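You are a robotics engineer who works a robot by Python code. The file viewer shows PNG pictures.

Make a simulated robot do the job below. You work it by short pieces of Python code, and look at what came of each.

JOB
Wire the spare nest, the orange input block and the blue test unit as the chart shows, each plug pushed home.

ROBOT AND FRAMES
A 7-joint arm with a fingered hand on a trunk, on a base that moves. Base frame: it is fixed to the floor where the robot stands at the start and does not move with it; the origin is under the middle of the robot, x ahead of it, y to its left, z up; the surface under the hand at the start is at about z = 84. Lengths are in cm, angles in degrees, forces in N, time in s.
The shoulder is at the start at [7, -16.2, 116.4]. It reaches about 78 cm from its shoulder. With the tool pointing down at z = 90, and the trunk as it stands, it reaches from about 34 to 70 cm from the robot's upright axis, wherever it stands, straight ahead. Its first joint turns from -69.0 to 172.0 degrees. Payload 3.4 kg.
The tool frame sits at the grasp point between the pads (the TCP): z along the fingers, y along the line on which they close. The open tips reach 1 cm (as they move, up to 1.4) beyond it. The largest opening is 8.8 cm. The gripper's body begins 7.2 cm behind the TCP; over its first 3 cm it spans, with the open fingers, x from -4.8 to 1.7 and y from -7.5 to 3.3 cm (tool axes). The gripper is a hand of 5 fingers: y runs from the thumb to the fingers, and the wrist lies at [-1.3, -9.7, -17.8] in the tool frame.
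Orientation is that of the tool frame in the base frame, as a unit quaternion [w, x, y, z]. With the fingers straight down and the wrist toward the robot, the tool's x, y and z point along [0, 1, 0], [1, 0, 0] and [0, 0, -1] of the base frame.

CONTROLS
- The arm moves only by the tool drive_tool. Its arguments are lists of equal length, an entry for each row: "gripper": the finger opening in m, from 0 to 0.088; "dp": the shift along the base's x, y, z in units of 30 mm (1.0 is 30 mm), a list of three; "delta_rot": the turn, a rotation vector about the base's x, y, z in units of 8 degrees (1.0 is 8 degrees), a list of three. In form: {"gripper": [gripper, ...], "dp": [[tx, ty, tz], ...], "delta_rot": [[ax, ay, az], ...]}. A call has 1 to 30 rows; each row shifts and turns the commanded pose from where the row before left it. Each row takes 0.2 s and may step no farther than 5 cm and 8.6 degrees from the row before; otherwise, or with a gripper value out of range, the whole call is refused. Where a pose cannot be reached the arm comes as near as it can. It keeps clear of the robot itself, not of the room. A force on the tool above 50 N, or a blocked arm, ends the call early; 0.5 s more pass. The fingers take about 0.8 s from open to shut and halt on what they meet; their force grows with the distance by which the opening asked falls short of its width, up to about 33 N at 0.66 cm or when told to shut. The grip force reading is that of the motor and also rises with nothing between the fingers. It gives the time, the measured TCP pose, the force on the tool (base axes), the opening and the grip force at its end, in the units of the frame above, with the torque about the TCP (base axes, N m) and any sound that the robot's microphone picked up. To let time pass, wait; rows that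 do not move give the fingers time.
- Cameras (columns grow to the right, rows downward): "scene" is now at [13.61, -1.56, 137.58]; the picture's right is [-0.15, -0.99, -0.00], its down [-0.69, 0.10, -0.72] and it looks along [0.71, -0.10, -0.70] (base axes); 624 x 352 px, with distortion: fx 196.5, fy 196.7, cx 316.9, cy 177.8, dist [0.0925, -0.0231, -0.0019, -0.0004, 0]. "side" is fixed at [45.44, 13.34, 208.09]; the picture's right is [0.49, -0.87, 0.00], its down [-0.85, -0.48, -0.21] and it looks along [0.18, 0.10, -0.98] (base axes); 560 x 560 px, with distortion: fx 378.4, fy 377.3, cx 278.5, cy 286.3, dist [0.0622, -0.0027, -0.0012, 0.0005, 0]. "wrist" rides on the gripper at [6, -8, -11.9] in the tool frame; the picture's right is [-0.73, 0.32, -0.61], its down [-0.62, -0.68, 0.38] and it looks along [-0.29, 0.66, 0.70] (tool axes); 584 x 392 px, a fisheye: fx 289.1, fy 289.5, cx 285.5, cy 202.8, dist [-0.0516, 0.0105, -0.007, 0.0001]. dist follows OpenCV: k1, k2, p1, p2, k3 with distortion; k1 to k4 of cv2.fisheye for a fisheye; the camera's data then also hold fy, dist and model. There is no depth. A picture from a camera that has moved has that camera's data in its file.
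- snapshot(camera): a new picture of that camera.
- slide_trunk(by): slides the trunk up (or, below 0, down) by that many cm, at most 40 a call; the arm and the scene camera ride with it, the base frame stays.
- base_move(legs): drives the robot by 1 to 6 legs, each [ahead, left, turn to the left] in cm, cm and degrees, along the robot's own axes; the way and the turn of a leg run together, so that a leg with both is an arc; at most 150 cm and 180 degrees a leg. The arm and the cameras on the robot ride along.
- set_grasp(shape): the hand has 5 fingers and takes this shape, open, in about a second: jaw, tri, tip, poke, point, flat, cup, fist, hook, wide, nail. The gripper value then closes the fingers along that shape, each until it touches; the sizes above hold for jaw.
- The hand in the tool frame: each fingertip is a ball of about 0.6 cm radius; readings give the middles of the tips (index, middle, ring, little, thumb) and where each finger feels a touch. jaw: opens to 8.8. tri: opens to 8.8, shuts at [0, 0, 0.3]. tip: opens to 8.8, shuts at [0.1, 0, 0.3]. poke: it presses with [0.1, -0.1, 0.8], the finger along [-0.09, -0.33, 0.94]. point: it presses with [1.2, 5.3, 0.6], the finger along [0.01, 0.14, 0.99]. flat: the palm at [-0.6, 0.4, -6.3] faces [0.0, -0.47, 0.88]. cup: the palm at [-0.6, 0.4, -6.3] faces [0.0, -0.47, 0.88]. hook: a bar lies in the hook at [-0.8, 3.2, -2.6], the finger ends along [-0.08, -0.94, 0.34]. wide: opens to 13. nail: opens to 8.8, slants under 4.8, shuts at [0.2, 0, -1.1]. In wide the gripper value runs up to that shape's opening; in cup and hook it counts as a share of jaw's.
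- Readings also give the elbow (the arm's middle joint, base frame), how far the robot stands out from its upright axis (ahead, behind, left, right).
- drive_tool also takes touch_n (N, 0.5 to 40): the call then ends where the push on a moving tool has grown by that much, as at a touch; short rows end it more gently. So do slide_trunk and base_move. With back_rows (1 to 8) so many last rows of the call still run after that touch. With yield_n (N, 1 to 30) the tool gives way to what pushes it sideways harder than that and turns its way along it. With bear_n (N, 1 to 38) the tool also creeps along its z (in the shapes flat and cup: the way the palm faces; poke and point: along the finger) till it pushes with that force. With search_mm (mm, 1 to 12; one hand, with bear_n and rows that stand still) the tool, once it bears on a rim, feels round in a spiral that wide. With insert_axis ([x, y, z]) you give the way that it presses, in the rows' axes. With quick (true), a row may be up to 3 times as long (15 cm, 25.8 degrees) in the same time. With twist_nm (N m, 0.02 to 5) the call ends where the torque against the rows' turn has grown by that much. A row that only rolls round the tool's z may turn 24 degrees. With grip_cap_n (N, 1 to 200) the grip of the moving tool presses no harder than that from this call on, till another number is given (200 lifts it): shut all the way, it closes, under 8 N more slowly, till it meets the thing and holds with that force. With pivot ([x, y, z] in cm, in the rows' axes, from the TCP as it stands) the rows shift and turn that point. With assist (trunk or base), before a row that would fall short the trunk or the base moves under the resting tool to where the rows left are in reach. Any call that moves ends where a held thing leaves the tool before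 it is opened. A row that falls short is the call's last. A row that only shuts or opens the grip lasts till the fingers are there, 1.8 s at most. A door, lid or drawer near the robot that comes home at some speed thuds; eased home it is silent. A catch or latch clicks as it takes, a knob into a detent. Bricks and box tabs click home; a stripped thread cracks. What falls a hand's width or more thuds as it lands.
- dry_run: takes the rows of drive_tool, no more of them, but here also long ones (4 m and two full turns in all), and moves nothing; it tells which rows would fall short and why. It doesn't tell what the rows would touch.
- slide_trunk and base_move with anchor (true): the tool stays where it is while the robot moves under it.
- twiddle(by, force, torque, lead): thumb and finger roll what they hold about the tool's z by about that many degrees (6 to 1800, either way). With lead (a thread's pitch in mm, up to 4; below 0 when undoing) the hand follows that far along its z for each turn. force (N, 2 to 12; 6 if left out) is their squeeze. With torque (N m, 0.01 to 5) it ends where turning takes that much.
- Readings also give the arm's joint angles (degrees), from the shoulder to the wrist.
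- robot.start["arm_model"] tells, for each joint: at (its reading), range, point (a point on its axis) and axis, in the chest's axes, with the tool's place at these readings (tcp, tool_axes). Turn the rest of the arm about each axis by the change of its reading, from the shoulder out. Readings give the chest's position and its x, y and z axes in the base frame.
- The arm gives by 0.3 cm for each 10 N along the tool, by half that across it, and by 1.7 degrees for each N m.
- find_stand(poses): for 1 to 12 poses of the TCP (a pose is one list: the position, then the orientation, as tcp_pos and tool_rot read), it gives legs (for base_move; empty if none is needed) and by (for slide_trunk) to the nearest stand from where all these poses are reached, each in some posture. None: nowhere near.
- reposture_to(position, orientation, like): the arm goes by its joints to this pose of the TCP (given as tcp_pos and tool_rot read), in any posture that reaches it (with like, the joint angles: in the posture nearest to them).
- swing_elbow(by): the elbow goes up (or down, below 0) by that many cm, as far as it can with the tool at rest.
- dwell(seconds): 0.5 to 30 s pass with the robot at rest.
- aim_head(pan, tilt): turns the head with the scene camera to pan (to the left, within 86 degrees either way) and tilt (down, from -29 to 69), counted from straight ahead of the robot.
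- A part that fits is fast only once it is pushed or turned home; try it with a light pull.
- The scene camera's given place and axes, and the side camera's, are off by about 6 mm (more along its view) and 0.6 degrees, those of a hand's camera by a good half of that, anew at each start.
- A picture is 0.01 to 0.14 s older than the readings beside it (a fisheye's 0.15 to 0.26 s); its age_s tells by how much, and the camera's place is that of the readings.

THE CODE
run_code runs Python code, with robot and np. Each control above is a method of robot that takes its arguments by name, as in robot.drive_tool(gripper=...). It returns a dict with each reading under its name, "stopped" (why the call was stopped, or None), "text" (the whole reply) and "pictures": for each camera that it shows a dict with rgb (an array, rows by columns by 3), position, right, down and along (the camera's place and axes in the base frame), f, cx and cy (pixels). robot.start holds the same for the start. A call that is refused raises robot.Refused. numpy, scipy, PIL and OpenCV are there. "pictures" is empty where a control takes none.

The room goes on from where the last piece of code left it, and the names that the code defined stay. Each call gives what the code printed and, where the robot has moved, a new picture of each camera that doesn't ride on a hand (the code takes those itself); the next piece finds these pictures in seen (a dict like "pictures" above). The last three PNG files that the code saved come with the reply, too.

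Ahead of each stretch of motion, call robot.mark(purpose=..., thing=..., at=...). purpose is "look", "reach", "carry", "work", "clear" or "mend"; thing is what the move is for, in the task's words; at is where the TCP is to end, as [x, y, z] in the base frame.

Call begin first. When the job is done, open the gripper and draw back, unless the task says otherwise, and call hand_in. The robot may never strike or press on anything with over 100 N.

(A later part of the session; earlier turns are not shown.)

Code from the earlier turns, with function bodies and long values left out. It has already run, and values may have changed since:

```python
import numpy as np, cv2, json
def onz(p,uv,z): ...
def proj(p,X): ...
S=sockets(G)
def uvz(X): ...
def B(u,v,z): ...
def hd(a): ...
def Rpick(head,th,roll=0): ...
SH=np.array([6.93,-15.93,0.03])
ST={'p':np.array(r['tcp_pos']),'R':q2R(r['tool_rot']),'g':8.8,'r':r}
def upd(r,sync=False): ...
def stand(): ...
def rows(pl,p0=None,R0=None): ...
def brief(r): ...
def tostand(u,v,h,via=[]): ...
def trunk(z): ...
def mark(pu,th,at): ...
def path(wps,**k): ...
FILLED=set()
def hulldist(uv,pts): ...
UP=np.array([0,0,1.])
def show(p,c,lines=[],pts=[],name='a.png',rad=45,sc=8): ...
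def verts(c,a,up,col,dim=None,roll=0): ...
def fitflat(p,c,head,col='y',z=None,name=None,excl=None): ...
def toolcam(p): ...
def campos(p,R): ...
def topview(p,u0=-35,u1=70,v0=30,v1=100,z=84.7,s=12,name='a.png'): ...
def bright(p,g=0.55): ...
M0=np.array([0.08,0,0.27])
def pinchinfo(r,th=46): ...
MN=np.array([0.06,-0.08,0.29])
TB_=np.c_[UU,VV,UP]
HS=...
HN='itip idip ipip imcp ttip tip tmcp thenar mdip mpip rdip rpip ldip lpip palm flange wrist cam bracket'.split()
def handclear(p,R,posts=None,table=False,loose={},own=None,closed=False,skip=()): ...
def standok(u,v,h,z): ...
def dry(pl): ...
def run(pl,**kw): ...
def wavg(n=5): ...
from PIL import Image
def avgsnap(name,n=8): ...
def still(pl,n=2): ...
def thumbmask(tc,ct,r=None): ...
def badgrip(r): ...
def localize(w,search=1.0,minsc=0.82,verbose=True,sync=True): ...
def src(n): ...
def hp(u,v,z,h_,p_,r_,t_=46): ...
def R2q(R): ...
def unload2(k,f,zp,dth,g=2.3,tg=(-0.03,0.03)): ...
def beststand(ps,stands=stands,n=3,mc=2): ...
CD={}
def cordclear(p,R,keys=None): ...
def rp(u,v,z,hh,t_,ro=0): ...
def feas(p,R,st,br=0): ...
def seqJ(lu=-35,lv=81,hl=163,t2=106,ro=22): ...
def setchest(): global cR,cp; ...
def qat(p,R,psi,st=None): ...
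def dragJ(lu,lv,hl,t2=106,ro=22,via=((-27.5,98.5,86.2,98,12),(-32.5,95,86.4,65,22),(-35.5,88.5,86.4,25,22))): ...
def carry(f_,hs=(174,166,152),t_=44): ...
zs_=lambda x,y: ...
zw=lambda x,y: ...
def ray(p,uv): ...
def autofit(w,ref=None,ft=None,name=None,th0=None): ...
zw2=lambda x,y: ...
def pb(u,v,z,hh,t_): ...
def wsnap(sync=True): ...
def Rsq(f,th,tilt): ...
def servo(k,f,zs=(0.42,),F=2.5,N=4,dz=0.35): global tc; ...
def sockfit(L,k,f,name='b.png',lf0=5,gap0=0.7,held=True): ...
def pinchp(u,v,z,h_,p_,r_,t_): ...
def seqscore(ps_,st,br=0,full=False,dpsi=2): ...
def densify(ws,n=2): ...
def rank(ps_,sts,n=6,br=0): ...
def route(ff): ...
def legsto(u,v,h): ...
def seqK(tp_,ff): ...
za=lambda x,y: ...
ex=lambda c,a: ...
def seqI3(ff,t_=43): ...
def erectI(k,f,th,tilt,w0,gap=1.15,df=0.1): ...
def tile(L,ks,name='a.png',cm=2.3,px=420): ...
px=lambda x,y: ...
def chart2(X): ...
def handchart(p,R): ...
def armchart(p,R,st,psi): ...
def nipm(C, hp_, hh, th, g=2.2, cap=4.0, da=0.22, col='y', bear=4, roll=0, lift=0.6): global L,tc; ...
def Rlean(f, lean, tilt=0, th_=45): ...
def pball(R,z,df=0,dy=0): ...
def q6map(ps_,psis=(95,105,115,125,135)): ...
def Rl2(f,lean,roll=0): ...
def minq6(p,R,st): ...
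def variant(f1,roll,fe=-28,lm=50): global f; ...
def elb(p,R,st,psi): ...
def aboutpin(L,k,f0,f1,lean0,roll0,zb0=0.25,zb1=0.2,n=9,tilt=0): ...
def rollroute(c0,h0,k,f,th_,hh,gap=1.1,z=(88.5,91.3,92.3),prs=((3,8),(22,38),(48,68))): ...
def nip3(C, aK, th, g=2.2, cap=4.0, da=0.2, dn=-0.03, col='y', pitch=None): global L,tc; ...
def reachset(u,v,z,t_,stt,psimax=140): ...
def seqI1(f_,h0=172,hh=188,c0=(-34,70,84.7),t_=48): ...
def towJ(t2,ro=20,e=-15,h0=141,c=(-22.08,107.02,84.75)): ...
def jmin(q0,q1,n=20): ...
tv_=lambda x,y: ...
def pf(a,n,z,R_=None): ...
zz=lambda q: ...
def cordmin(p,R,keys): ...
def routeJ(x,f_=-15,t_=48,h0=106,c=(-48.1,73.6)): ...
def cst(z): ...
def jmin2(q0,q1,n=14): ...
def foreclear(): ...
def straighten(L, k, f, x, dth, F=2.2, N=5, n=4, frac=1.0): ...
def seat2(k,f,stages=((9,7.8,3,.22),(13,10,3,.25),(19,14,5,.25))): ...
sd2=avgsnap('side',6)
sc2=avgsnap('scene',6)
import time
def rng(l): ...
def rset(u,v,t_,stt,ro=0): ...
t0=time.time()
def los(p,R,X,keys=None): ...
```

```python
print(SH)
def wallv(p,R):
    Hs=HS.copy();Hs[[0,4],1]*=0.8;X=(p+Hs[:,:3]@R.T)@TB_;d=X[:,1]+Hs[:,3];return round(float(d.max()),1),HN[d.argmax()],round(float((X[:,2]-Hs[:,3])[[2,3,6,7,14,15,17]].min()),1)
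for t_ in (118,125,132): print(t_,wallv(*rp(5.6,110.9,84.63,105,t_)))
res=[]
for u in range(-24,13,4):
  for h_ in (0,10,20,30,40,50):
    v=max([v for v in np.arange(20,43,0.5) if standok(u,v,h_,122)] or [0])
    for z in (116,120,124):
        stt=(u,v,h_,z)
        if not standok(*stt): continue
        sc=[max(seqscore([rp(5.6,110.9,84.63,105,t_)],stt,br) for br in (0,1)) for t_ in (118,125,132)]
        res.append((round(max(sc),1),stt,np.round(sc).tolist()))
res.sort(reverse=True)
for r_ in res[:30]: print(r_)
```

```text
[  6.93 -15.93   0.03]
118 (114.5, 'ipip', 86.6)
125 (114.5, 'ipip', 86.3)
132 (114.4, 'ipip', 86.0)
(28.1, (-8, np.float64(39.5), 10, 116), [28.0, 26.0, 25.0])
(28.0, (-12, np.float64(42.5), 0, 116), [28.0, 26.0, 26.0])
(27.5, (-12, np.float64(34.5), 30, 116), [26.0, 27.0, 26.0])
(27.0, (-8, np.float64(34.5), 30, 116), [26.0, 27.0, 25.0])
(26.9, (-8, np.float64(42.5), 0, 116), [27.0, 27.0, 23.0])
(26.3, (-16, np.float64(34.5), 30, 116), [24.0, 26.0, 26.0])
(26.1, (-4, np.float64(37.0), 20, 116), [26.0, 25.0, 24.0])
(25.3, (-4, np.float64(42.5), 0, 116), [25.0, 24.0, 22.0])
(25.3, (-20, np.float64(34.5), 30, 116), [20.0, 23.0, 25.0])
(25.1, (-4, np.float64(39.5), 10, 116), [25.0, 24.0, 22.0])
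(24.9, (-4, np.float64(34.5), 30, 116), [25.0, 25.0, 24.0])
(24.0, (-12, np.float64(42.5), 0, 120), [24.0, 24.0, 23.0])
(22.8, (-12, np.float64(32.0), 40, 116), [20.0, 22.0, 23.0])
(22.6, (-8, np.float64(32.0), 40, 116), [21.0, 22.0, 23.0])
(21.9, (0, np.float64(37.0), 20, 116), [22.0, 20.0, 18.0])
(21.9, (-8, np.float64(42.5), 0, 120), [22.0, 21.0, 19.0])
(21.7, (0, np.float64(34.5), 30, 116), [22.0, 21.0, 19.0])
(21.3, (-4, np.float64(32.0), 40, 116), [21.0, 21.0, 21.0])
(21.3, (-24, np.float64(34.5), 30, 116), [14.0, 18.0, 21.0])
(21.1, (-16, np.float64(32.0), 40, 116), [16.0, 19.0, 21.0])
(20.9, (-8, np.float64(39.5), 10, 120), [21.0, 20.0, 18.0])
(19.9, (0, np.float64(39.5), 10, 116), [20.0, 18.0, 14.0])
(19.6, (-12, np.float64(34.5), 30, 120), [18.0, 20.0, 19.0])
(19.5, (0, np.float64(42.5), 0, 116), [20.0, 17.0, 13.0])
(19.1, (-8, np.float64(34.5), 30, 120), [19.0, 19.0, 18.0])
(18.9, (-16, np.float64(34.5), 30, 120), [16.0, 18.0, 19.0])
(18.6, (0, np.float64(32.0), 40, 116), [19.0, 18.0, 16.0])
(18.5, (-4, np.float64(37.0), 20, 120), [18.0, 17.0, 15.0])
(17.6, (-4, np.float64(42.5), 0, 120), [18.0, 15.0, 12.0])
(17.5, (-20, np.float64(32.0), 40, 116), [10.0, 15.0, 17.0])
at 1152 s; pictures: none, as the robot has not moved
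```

```python
def tow(t_,ue,ve,he,z=86.0):
    W=[(5.6,110.9,84.63,105),(5.3,110.7,85.5,106),(1,109.5,z,125),(-7,108,z+0.5,155),(-16,106,z+0.5,185),((ue-16)/2,(ve+106)/2-0.5,z,(185+he)/2+5),(ue,ve,85.3,he),(ue,ve,84.65,he)]
    return [rp(u,v,z_,hh,t_) for u,v,z_,hh in W]
res=[]
for u in range(-24,-3,4):
  for h_ in (0,15,30,40,50):
    for z in (118,122):
        v=max([v for v in np.arange(20,43,0.5) if standok(u,v,h_,z)] or [0])
        stt=(u,float(v),h_,z)
        if not standok(*stt): continue
        for t_ in (118,128):
            sc=[round(max(seqscore(densify(tow(t_,-30,ve,he)),stt,br) for br in (0,1))) for ve,he in ((101,210),(101,225),(99,240))]
            res.append((sc[1],stt,t_,sc))
res.sort(reverse=True)
for r_ in res[:24]: print(r_)
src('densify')
```

```text
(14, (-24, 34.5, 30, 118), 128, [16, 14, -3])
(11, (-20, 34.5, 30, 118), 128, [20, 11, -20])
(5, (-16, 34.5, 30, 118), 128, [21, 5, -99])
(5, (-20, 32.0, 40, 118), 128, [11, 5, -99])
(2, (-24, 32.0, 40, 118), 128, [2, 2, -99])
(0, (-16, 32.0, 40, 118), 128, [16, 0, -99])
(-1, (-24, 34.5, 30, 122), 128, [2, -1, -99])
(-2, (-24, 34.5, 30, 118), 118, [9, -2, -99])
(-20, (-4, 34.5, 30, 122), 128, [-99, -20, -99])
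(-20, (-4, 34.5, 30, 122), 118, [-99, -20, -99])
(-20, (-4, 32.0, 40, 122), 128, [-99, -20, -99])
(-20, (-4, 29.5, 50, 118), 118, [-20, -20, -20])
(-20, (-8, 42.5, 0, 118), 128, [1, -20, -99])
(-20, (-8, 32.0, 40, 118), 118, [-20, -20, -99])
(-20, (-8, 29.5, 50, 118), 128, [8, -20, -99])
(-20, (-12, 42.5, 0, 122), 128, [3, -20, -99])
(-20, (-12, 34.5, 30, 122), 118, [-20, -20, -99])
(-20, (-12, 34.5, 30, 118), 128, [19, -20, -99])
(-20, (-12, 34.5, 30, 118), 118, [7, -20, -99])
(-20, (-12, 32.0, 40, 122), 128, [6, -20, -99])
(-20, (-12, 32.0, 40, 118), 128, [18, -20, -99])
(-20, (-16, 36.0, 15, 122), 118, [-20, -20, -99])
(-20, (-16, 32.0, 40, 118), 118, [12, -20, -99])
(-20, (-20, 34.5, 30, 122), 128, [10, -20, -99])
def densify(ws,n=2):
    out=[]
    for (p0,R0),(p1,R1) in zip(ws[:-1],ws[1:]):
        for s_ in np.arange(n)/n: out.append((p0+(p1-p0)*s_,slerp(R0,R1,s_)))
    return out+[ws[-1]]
at 1152 s; pictures: none, as the robot has not moved
```

```python
def tow(t_,ue,ve,he,z=86.0):
    W=[(5.6,110.9,84.63,105),(5.3,110.7,85.5,106),(1,109.3,z,122),(-7,107.5,z+0.5,150),(-17,105,z+0.7,180),((ue-17)/2,(ve+105)/2-0.5,z+0.3,(180+he)/2+5),(ue,ve,85.3,he),(ue,ve,84.65,he)]
    return [rp(u,v,z_,hh,t_) for u,v,z_,hh in W]
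for stt in [(-18,34.5,30,120),(-18,35.5,25,120),(-16,34.5,30,120),(-18,33.5,35,120),(-18,34.5,30,122),(-20,34.5,30,122)]:
    for t_ in (124,131):
        print(stt,standok(*stt),t_,[round(max(seqscore(densify(tow(t_,ue,ve,he)),stt,br) for br in (0,1))) for ue,ve,he in ((-36,99,210),(-36,99,220),(-36,98,230),(-40,98,220))])
stt=(-18,34.5,30,120)
for br in (0,1): 
    ws=tow(128,-36,99,220);s_,o=seqscore(densify(ws),stt,br,True);print(br,s_)
    if s_>0:
        for w_,x in zip(ws,o[::2]): print('  ',x,armchart(*w_,stt,x[0]),wallv(*w_))
print('forward pick')
for stt in [(-18,34.5,30,120),(-18,26,30,120),(-20,22,35,118),(-24,22,30,118)]:
    print(stt,[(h_,[round(seqscore([hp(-36,100,84.65,h_,0,0,48)],stt,br)) for br in (0,1)]) for h_ in (30,50,70)],'I2',[[round(seqscore([(S['I2']+[0,0,1.6],Rsq(18,47,0))],stt[:3]+(z,),br)) for br in (0,1)] for z in (122,128,134,140)])
```

```text
(-18, 34.5, 30, 120) True 124 [17, 11, -2, 8]
(-18, 34.5, 30, 120) True 131 [18, 18, 10, 18]
(-18, 35.5, 25, 120) True 124 [18, 9, -20, 4]
(-18, 35.5, 25, 120) True 131 [19, 18, 7, 15]
(-16, 34.5, 30, 120) True 124 [18, 6, -20, 0]
(-16, 34.5, 30, 120) True 131 [19, 16, 4, 12]
(-18, 33.5, 35, 120) False 124 [14, 13, 1, 11]
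(-18, 33.5, 35, 120) False 131 [16, 16, 11, 16]
(-18, 34.5, 30, 122) True 124 [11, 4, -99, 0]
(-18, 34.5, 30, 122) True 131 [12, 12, 1, 12]
(-20, 34.5, 30, 122) True 124 [8, 8, -20, 7]
(-20, 34.5, 30, 122) True 131 [10, 10, 7, 10]
0 16.50313536176612
   (85, [58, 54, -77, 46, 31, -41, 27]) (17.9, 30.6, [4.0, 75.0, 110.0]) (114.4, 'ipip', 86.2)
   (85, [58, 56, -77, 50, 31, -42, 27]) (18.0, 31.3, [5.0, 75.0, 110.0]) (114.2, 'ipip', 87.1)
   (85, [54, 62, -74, 65, 29, -38, 21]) (18.3, 33.5, [8.0, 74.0, 111.0]) (112.0, 'idip', 87.6)
   (85, [53, 65, -73, 73, 45, -24, -9]) (18.4, 33.7, [9.0, 73.0, 111.0]) (109.2, 'lpip', 88.1)
   (85, [58, 60, -77, 71, 101, -21, -79]) (18.2, 32.0, [6.0, 75.0, 111.0]) (105.8, 'lpip', 88.3)
   (85, [63, 50, -81, 62, 127, -35, -116]) (17.4, 28.7, [1.0, 77.0, 110.0]) (102.9, 'ttip', 87.9)
   (85, [66, 34, -84, 46, 133, -46, -130]) (14.5, 22.5, [-7.0, 78.0, 109.0]) (102.0, 'wrist', 86.9)
   (85, [65, 33, -83, 45, 134, -46, -132]) (14.3, 22.1, [-8.0, 77.0, 109.0]) (102.0, 'wrist', 86.2)
1 -10.867629778012713
forward pick
(-18, 34.5, 30, 120) [(30, [1, 11]), (50, [13, 13]), (70, [21, -2])] I2 [[-20, -20], [-20, -20], [-20, -20], [-20, -20]]
(-18, 26, 30, 120) [(30, [-99, -99]), (50, [13, 13]), (70, [14, 14])] I2 [[5, 5], [12, 12], [12, 12], [12, 12]]
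(-20, 22, 35, 118) [(30, [-99, -99]), (50, [8, 8]), (70, [6, 6])] I2 [[10, 10], [21, 21], [26, 26], [26, 26]]
(-24, 22, 30, 118) [(30, [-99, -99]), (50, [11, 11]), (70, [6, 6])] I2 [[13, 13], [24, 24], [30, 30], [30, 30]]
at 1152 s; pictures: none, as the robot has not moved
```

```python
mark('reach','last yellow lead (EYE4-IN2), far plug',B(6.2,78.3,101.6))
r=tostand(-18,34.3,30)
sd3=avgsnap('side',6);sc3=avgsnap('scene',4)
topview(sd3,-50,60,40,118,z=84.7,s=11,name='a.png')
```

```text
t 1154.7 uvz [  6.51  78.02 101.59] err [0. 0. 0.] [0. 0. 0.] F [0.7, 0.3, 0.1] open 2.45 0.1 q [-64.  42.  60. 125.  91. -52. -75.] stop None
stand [-17.4  34.4  30.  128.9]
at 1155 s; pictures: scene, side, a.png
```

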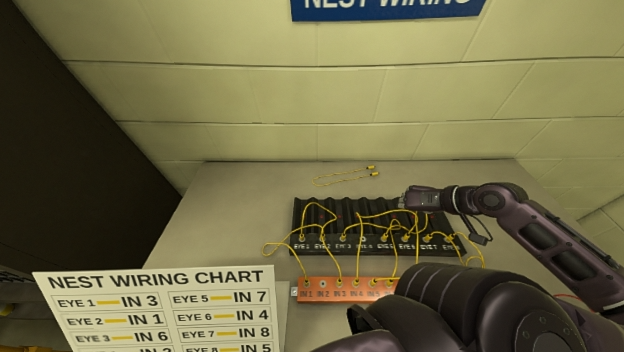

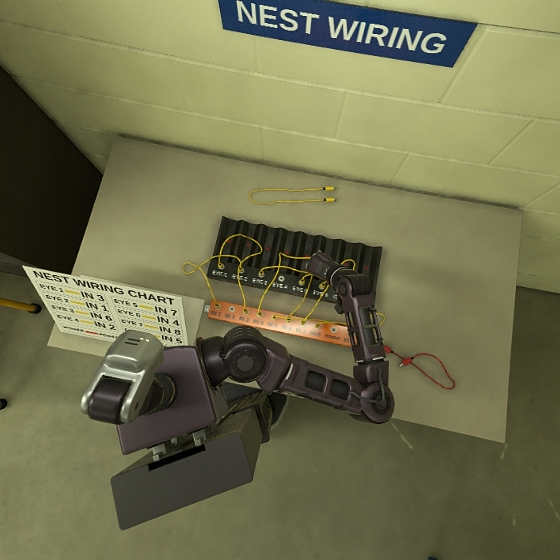

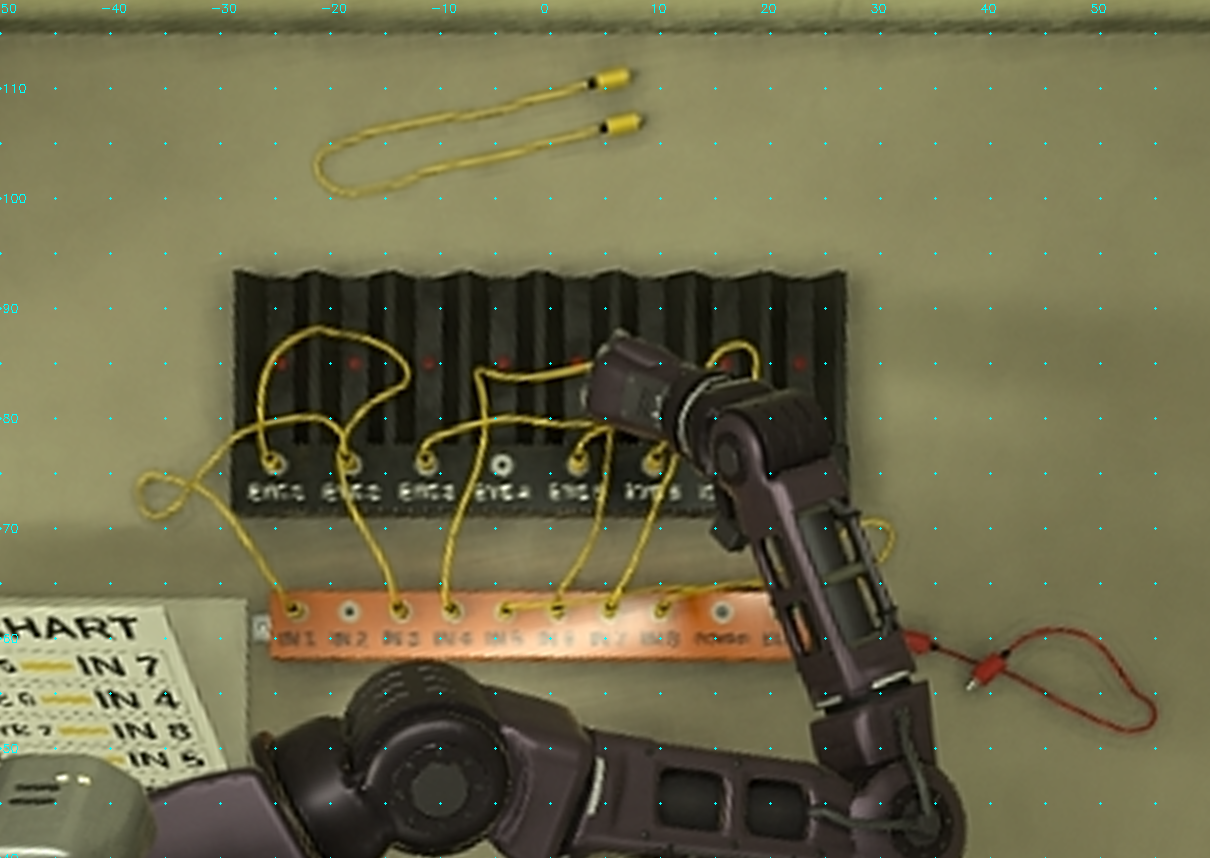

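```python
th=131
ph,Rh=rp(4.9,109.8,87.6+8,105,th)
pm,Rm=rp(4,98,99.5,125,105)
pl=path([(pm,Rm,2.2),(ph,Rh,2.2)],v=4.5,w=8.2)
print(len(pl),dry(pl))
print(robot.dry_run(**rows(pl))['text'])
st0=stand();print(seqscore(pl[::2] and [(a,b) for a,b,_ in pl[::2]],st0,0,True))
print(min(cordmin(a,b,list(CD)) for a,b,_ in pl),max(wallv(a,b)[0] for a,b,_ in pl))
```

```text
13 True
every row is in reach
fingertips at the last pose, as now bent (base frame): [[108.1, 28.5, 95.7], [105.0, 29.3, 99.4], [105.1, 28.7, 100.9], [105.3, 28.3, 101.9], [104.9, 26.6, 95.7]]
(14.74101943540117, [(45, [-48, 37, 59, 123, 85, -66, -73]), (45, [-42, 44, 52, 119, 76, -63, -58]), (45, [-28, 52, 39, 110, 64, -62, -36]), (45, [-8, 57, 20, 96, 53, -63, -18]), (45, [12, 56, 0, 84, 34, -62, -7]), (45, [29, 50, -17, 68, 15, -58, 2]), (45, [37, 46, -24, 57, 6, -55, 7])])
8.562801245242406 113.3
at 1155 s; pictures: scene, side
```

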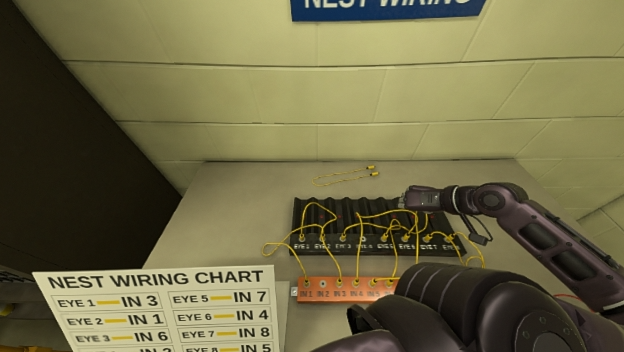

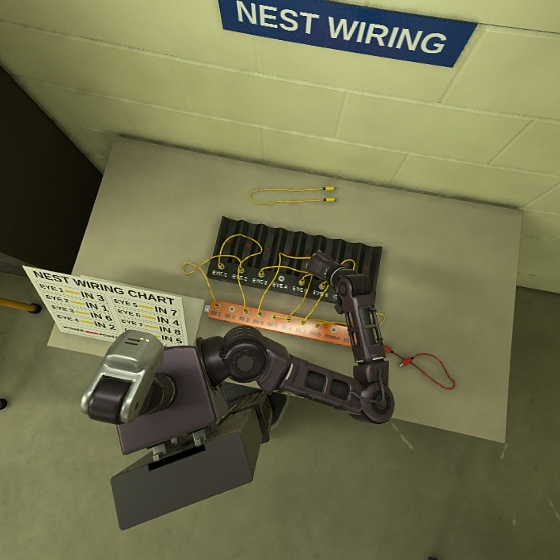

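```python
mark('reach','last yellow lead (EYE4-IN2), far plug',ph)
r=run(still(pl,1));print('elbow',uvz(r['elbow']),foreclear())
L=localize(wavg(3));Image.fromarray(cv2.resize(bright(L,0.8)['rgb'],None,fx=2,fy=2,interpolation=cv2.INTER_CUBIC)).save('a.png')
C,h,e=fitflat(L,B(5.6,110.9,84.63),-75,name='b.png');print(uvz(C),h,e)
```

```text
t 1158.4 uvz [  4.84 109.75  95.8 ] err [-0.05 -0.12 -0.06] [-0.06  0.11  0.07] F [0.1, 0.0, 0.4] open 2.26 0.0 q [ 35.  44. -18.  58.   3. -57.   4.] stop None
   | joints allow a turn about the tool's z of: [60.0, -50.0]
elbow [  3.4   72.05 112.03] (array([  3.,  72., 112.]), array([ -3.,  98., 110.]), 28.8)
no rings
[  6.18 110.64  84.63] -77.21435210928281 0.20673836792658618
at 1158 s; pictures: scene, side, a.png, b.png
```

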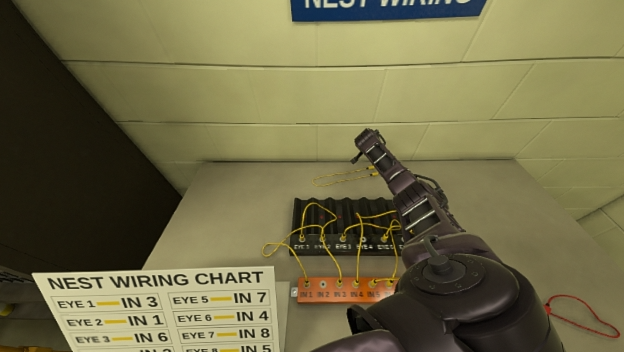

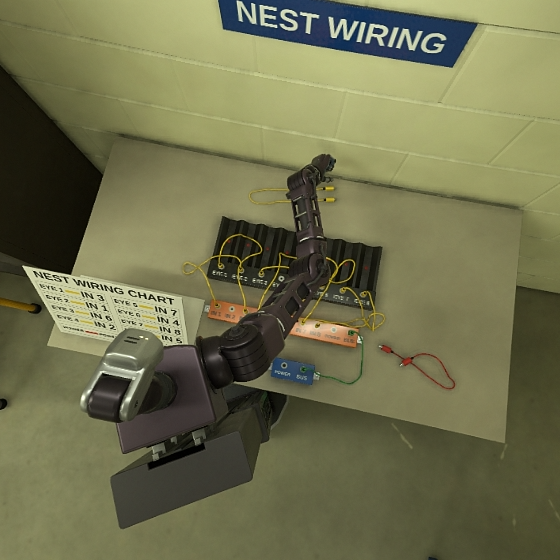

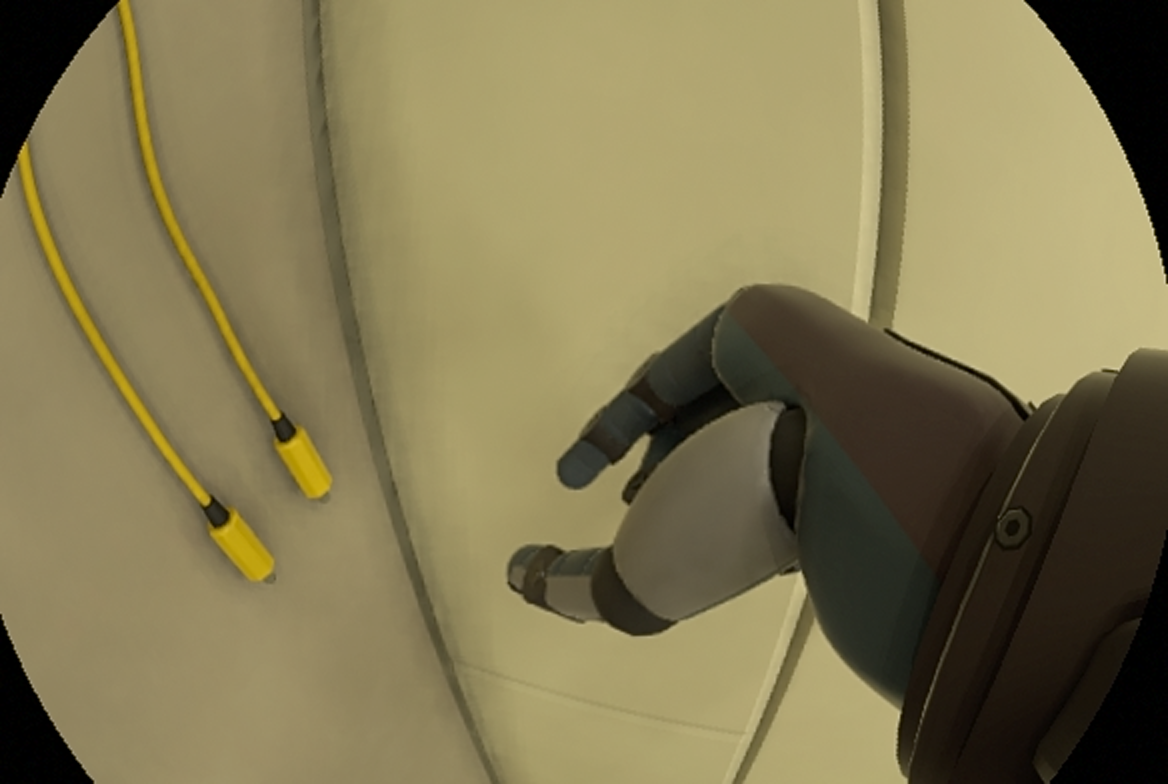

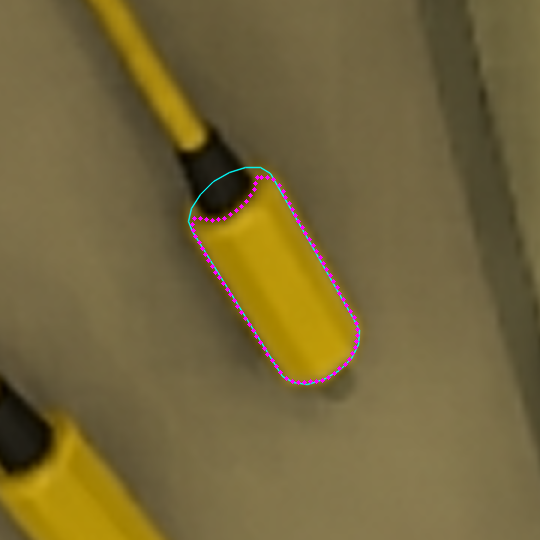

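```python
mark('reach','last yellow lead (EYE4-IN2), far plug',ST['p']-[0,0,7.7])
r=robot.swing_elbow(by=7.0);upd(r,True);brief(r);print(uvz(r['elbow']))
r=trunk(121.2);print(stand(),uvz(r['elbow']))
L=localize(wavg(3));Image.fromarray(cv2.resize(bright(L,0.8)['rgb'],None,fx=2,fy=2,interpolation=cv2.INTER_CUBIC)).save('a.png')
C2,h2,e=fitflat(L,C,-77,name='b.png');print(uvz(C2),h2,e)
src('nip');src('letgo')
```

```text
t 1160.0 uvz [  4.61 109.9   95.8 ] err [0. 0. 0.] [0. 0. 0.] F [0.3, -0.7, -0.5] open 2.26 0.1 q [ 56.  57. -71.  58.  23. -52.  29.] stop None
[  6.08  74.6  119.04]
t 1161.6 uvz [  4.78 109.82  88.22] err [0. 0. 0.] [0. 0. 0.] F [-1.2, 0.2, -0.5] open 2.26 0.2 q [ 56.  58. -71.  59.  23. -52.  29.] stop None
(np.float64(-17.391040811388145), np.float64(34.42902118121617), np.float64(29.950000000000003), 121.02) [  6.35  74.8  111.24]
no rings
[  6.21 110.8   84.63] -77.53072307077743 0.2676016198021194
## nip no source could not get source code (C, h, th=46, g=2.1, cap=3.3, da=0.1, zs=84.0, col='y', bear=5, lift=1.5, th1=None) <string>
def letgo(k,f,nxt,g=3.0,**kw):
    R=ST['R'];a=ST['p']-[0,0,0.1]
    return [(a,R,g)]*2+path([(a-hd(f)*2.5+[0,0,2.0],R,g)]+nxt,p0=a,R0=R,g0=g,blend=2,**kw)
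at 1162 s; pictures: scene, side, a.png, b.png
```

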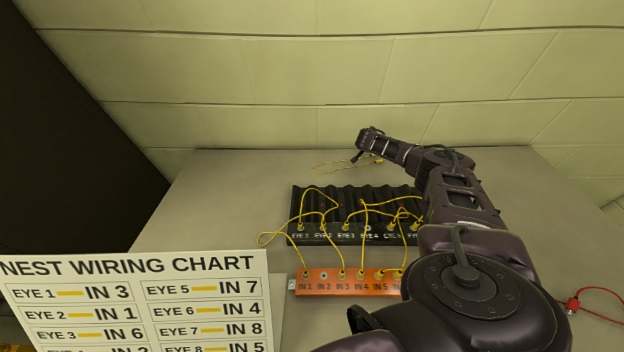

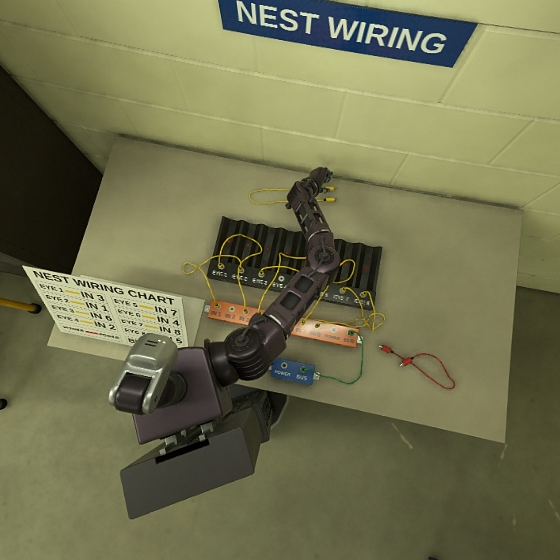

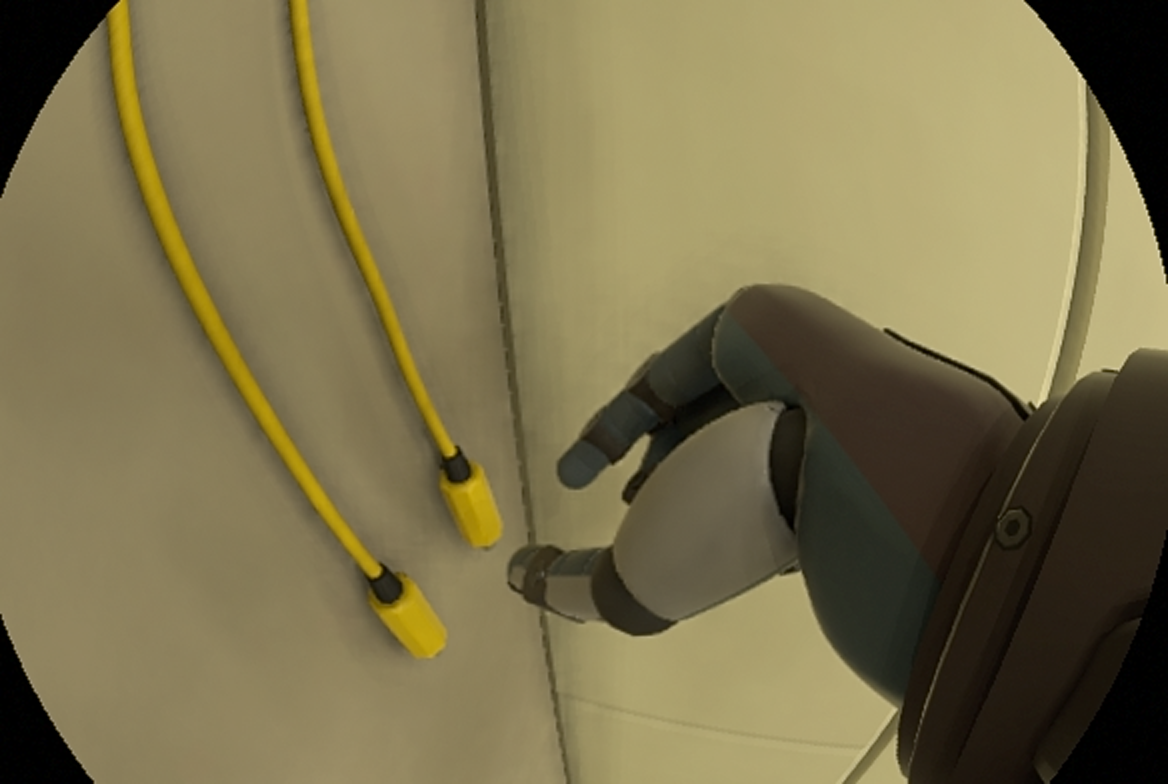

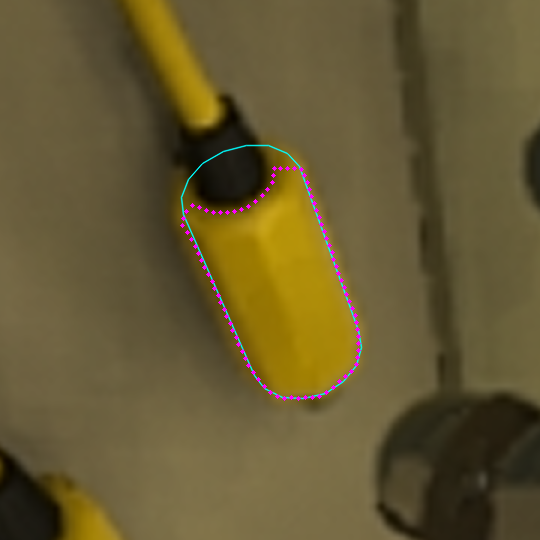

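```python
print([uvz(onz(L,np.array(p_)/2,84.0)[0]).round(1) for p_ in [(487,130),(505,320),(565,750)]])
C=B(6.05,110.62,84.75);h=-77.3;R=Rpick(h+180,th);pp=C-hd(h)*0.12-R@MN
mark('reach','last yellow lead (EYE4-IN2), far plug',pp)
r=run(still(path([(pp-R[:,2]*0.3+[0,0,1.0],R,2.2),(pp+[0,0,0.3],R,2.2)],v=1.6,blend=0.6),1),touch_n=3)
L=localize(wavg(3),verbose=False);tc=toolcam(L)
C2,h2,e=fitflat(L,C,h,excl=lambda ct:thumbmask(tc,ct),name='b.png');print(uvz(C2),h2,e,'pinch',uvz(L['t']+L['Rt']@MN))
show(bright(L,0.8),C,[],[],'a.png',rad=70,sc=6)
```

```text
[array([ -4.7, 115.5,  84. ]), array([  1.9, 115.5,  84. ]), array([ 33.1, 115.7,  84. ])]
t 1163.2 uvz [  5.82 110.51  85.22] err [-0.11 -0.09 -0.09] [ 0.04  0.13 -0.07] F [1.1, 0.0, -0.4] open 2.26 0.0 q [ 54.  52. -71.  46.  22. -46.  30.] stop None
   | joints allow a turn about the tool's z of: [40.0, -20.0]
no rings
[  5.16 110.03  84.75] -74.46258101678764 0.6036765625264416 pinch [  5.94 110.44  84.92]
at 1163 s; pictures: scene, side, b.png, a.png
```

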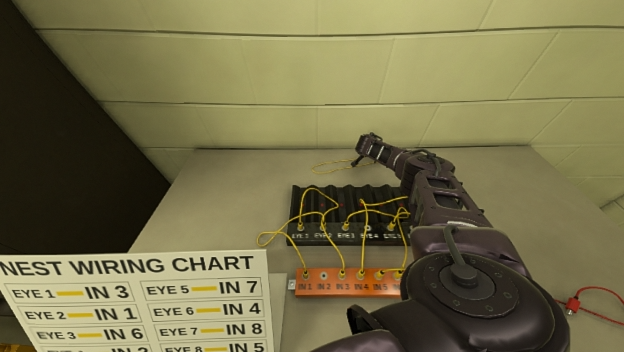

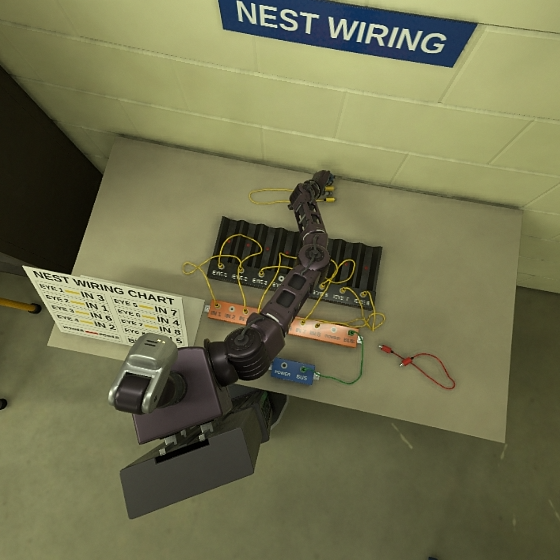

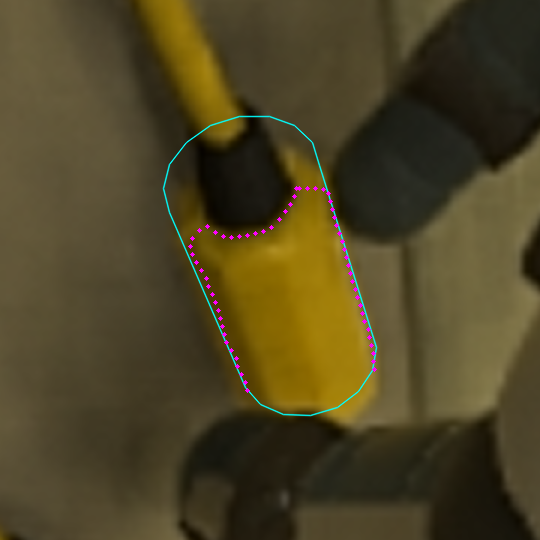

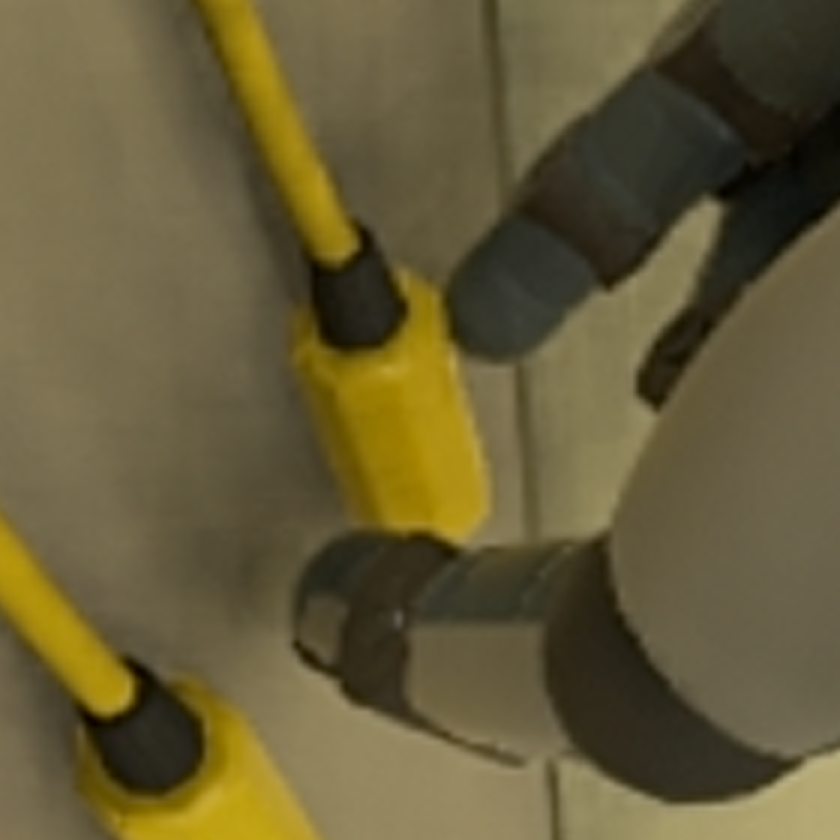

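```python
ims=[]
for c_ in [(6.05,110.62,84.75),(6.18,110.7,84.63),(6.2,110.75,84.5)]:
    V=proj(L,verts(B(*c_),hd(h),UP,'y'));ims.append(show(bright(L,0.7),C,[hulldist(V,np.zeros((1,2)))[1]],[proj(tc,np.array(r['fingertips'])[[0,4]])],None,rad=40,sc=6))
Image.fromarray(np.hstack(ims)).save('a.png')
```

```text
at 1163 s; pictures: a.png
```

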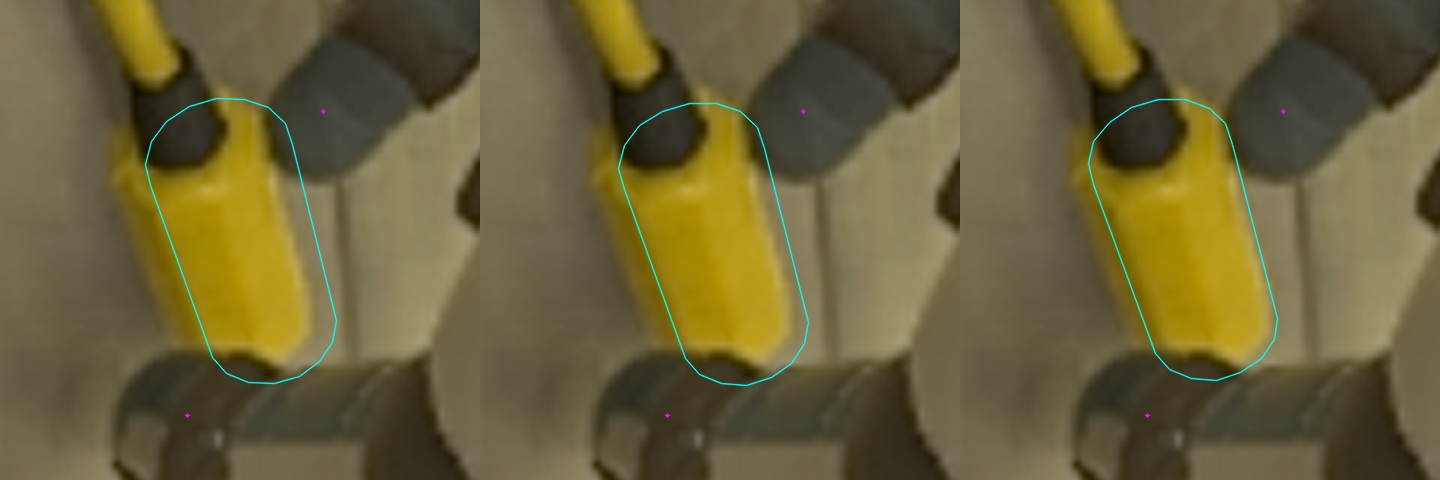

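```python
R=ST['R'];p1=ST['p']+B(0.1,0.15,-0.42)
mark('reach','last yellow lead (EYE4-IN2), far plug',p1)
r=run([(p1,R,2.2)]*3+[(p1,R,0)]*3,bear_n=2.5,insert_axis=[0,0,-1],grip_cap_n=4.2);pinchinfo(r,th)
mark('carry','last yellow lead (EYE4-IN2), far plug: turn it for the real grip',ST['p']+[0,0,0.8])
if r['opening']>0.8:
    r=run([(ST['p']+[0,0,0.8],ST['R'],0)]*3,grip_cap_n=4.2);pinchinfo(r,th);print(badgrip(r))
L=localize(wavg(3),verbose=False);tc=toolcam(L);show(bright(tc,0.75),M0,[],[],'a.png',rad=55,sc=8)
```

```text
t 1165.0 uvz [  5.89 110.86  84.86] err [ 0.07  0.   -0.03] [ 0.23  0.02 -0.  ] F [1.1, 1.0, 3.9] open 0.85 4.3 q [ 54.  51. -70.  44.  22. -45.  29.] stop None
   | mean force: [0.06, 0.82, 4.35]
   | touch: [[0.08, 1.06, 0.71], -, -, -, [-0.01, -0.62, 0.36]]
   | joints allow a turn about the tool's z of: [40.0, -20.0]
   index centre f 0.09 y 1.17 a -0.23 contact-centre f 0.24 y -0.11 a -0.05
   thumb centre f -0.04 y -1.01 a -0.07 contact-centre f 0.05 y 0.39 a -0.05
t 1165.9 uvz [  5.93 110.65  85.6 ] err [-0.19 -0.1  -0.06] [0. 0. 0.] F [0.0, 0.5, -0.5] open 0.64 3.3 q [ 54.  53. -70.  48.  22. -47.  29.] stop None
   | mean force: [-0.3, 0.15, -0.12]
   | touch: [[-0.01, 0.83, 0.42], -, -, -, [0.05, -0.57, 0.28]]
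   | joints allow a turn about the tool's z of: [40.0, -30.0]
   index centre f 0.09 y 1.17 a -0.23 contact-centre f -0.03 y -0.34 a 0.07
   thumb centre f -0.04 y -1.01 a -0.07 contact-centre f 0.03 y 0.44 a 0.04
False
no rings
at 1166 s; pictures: scene, side, a.png
```

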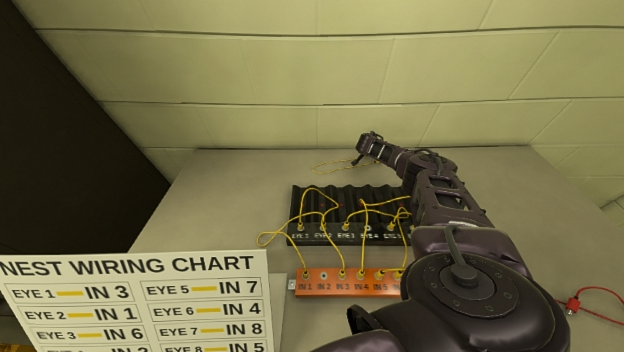

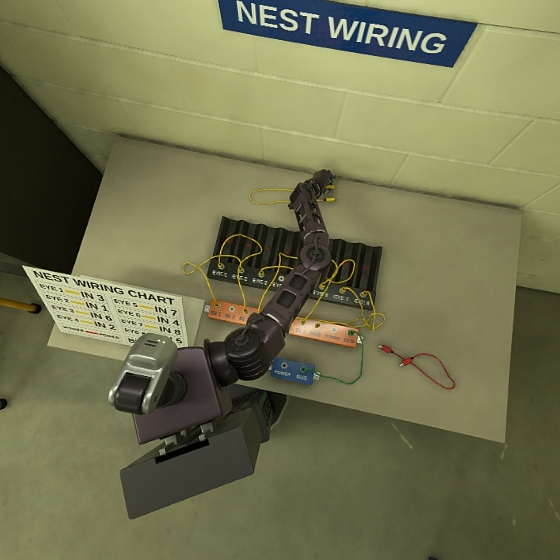

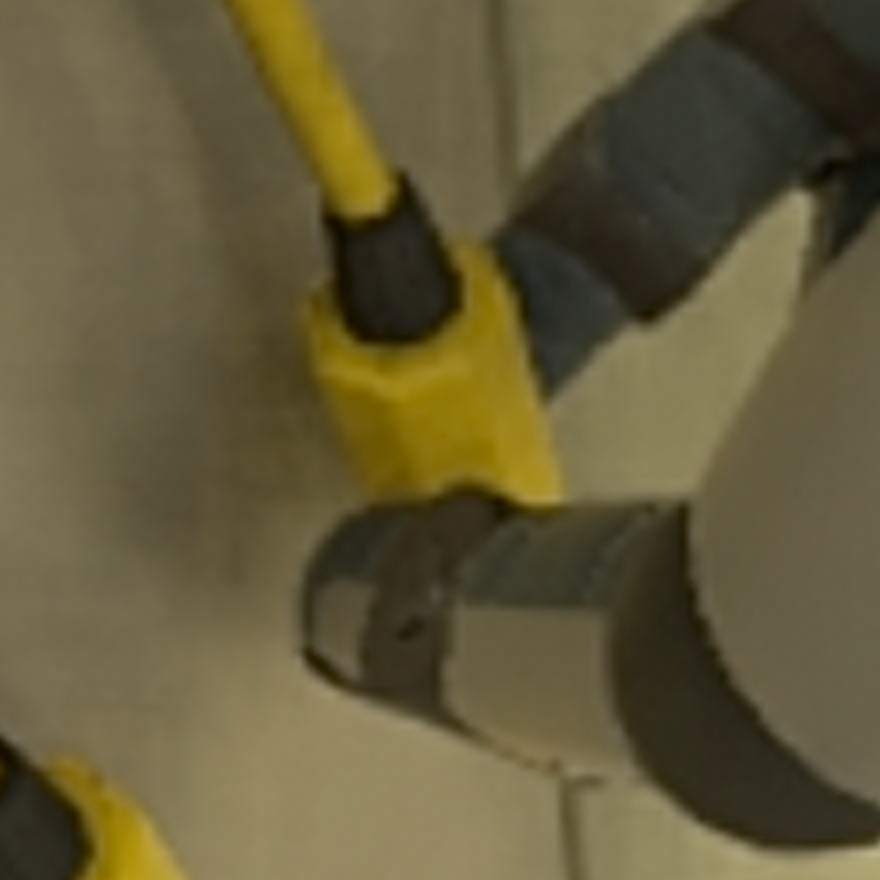

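```python
W=[(5.2,110.2,86.0,108),(1.5,109.3,86.5,126),(-6,107.5,87,152),(-17,105,87,182),(-28,101.5,86.6,208),(-38,98.5,85.7,222)]
ws=[rp(*w_,th) for w_ in W]
pl=path([w_+(0,) for w_ in ws],v=3.3,w=7.5,blend=3)
print(len(pl),robot.dry_run(**rows(pl))['text'])
s_,o=seqscore(densify(ws),stand(),0,True);print(s_,o[::2])
print([wallv(a,b)[::2] for a,b,_ in pl[::3]],min(cordmin(a,b,list(CD)) for a,b,_ in pl),min(handclear(a,b)[0] for a,b,_ in pl))
```

```text
20 every row is in reach
fingertips at the last pose, as now bent (base frame): [[81.8, 66.1, 85.6], [81.6, 63.0, 89.8], [82.1, 63.4, 91.2], [82.4, 63.7, 92.2], [83.6, 64.9, 85.7]]
14.09675584181015 [(90, [60, 57, -84, 53, 27, -43, 33]), (85, [52, 62, -72, 65, 25, -35, 20]), (85, [50, 65, -71, 73, 40, -21, -8]), (90, [61, 59, -85, 70, 111, -16, -89]), (90, [65, 46, -88, 59, 139, -32, -128]), (70, [60, 28, -67, 42, 119, -49, -131])]
[(114.0, 87.1), (111.9, 87.9), (109.6, 88.3), (107.3, 88.4), (105.1, 88.3), (102.8, 88.0), (101.3, 87.2)] 6.034081043877604 2.0
at 1166 s; pictures: scene, side
```

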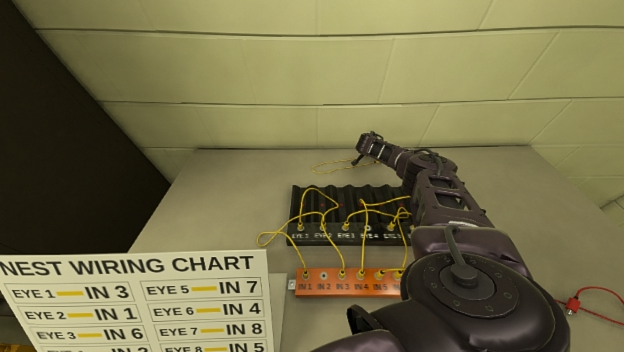

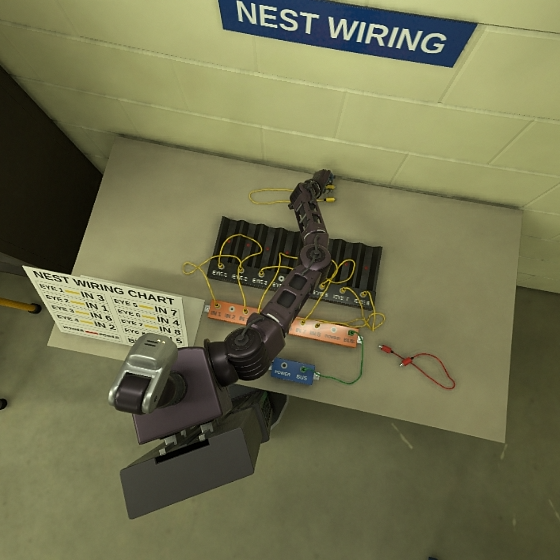

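```python
mark('carry','last yellow lead (EYE4-IN2), far plug: turn it for the real grip',ws[-1][0])
r=run(still(pl,1),grip_cap_n=4.2);pinchinfo(r,th);print(badgrip(r),uvz(r['elbow']))
L=localize(wavg(3),verbose=False);tc=toolcam(L)
Image.fromarray(cv2.resize(bright(L,0.8)['rgb'],None,fx=2,fy=2,interpolation=cv2.INTER_CUBIC)).save('b.png')
sd3=avgsnap('side',4);sc3=avgsnap('scene',4)
topview(sd3,-55,35,55,118,z=84.7,s=13,name='a.png');topview(sc3,-55,35,55,118,z=84.7,s=13,name='c.png')
```

```text
t 1170.4 uvz [-37.95  98.    86.09] err [-0.32 -0.11  0.13] [ 0.66 -0.2  -0.25] F [0.3, -0.5, 0.4] open 0.51 3.2 q [  80.   27. -126.   46.    9.   37.   21.] stop None
   | touch: [[-0.02, 0.81, 0.38], -, -, -, [-0.17, -0.59, 0.28]]
   | joints allow a turn about the tool's z of: [110.0, -210.0]
   index centre f 0.02 y 1.13 a -0.11 contact-centre f -0.00 y -0.32 a -0.04
   thumb centre f -0.09 y -1.09 a -0.18 contact-centre f -0.06 y 0.50 a -0.01
False [-10.05  78.6  114.65]
no rings
at 1176 s; pictures: scene, side, b.png, a.png, c.png
```

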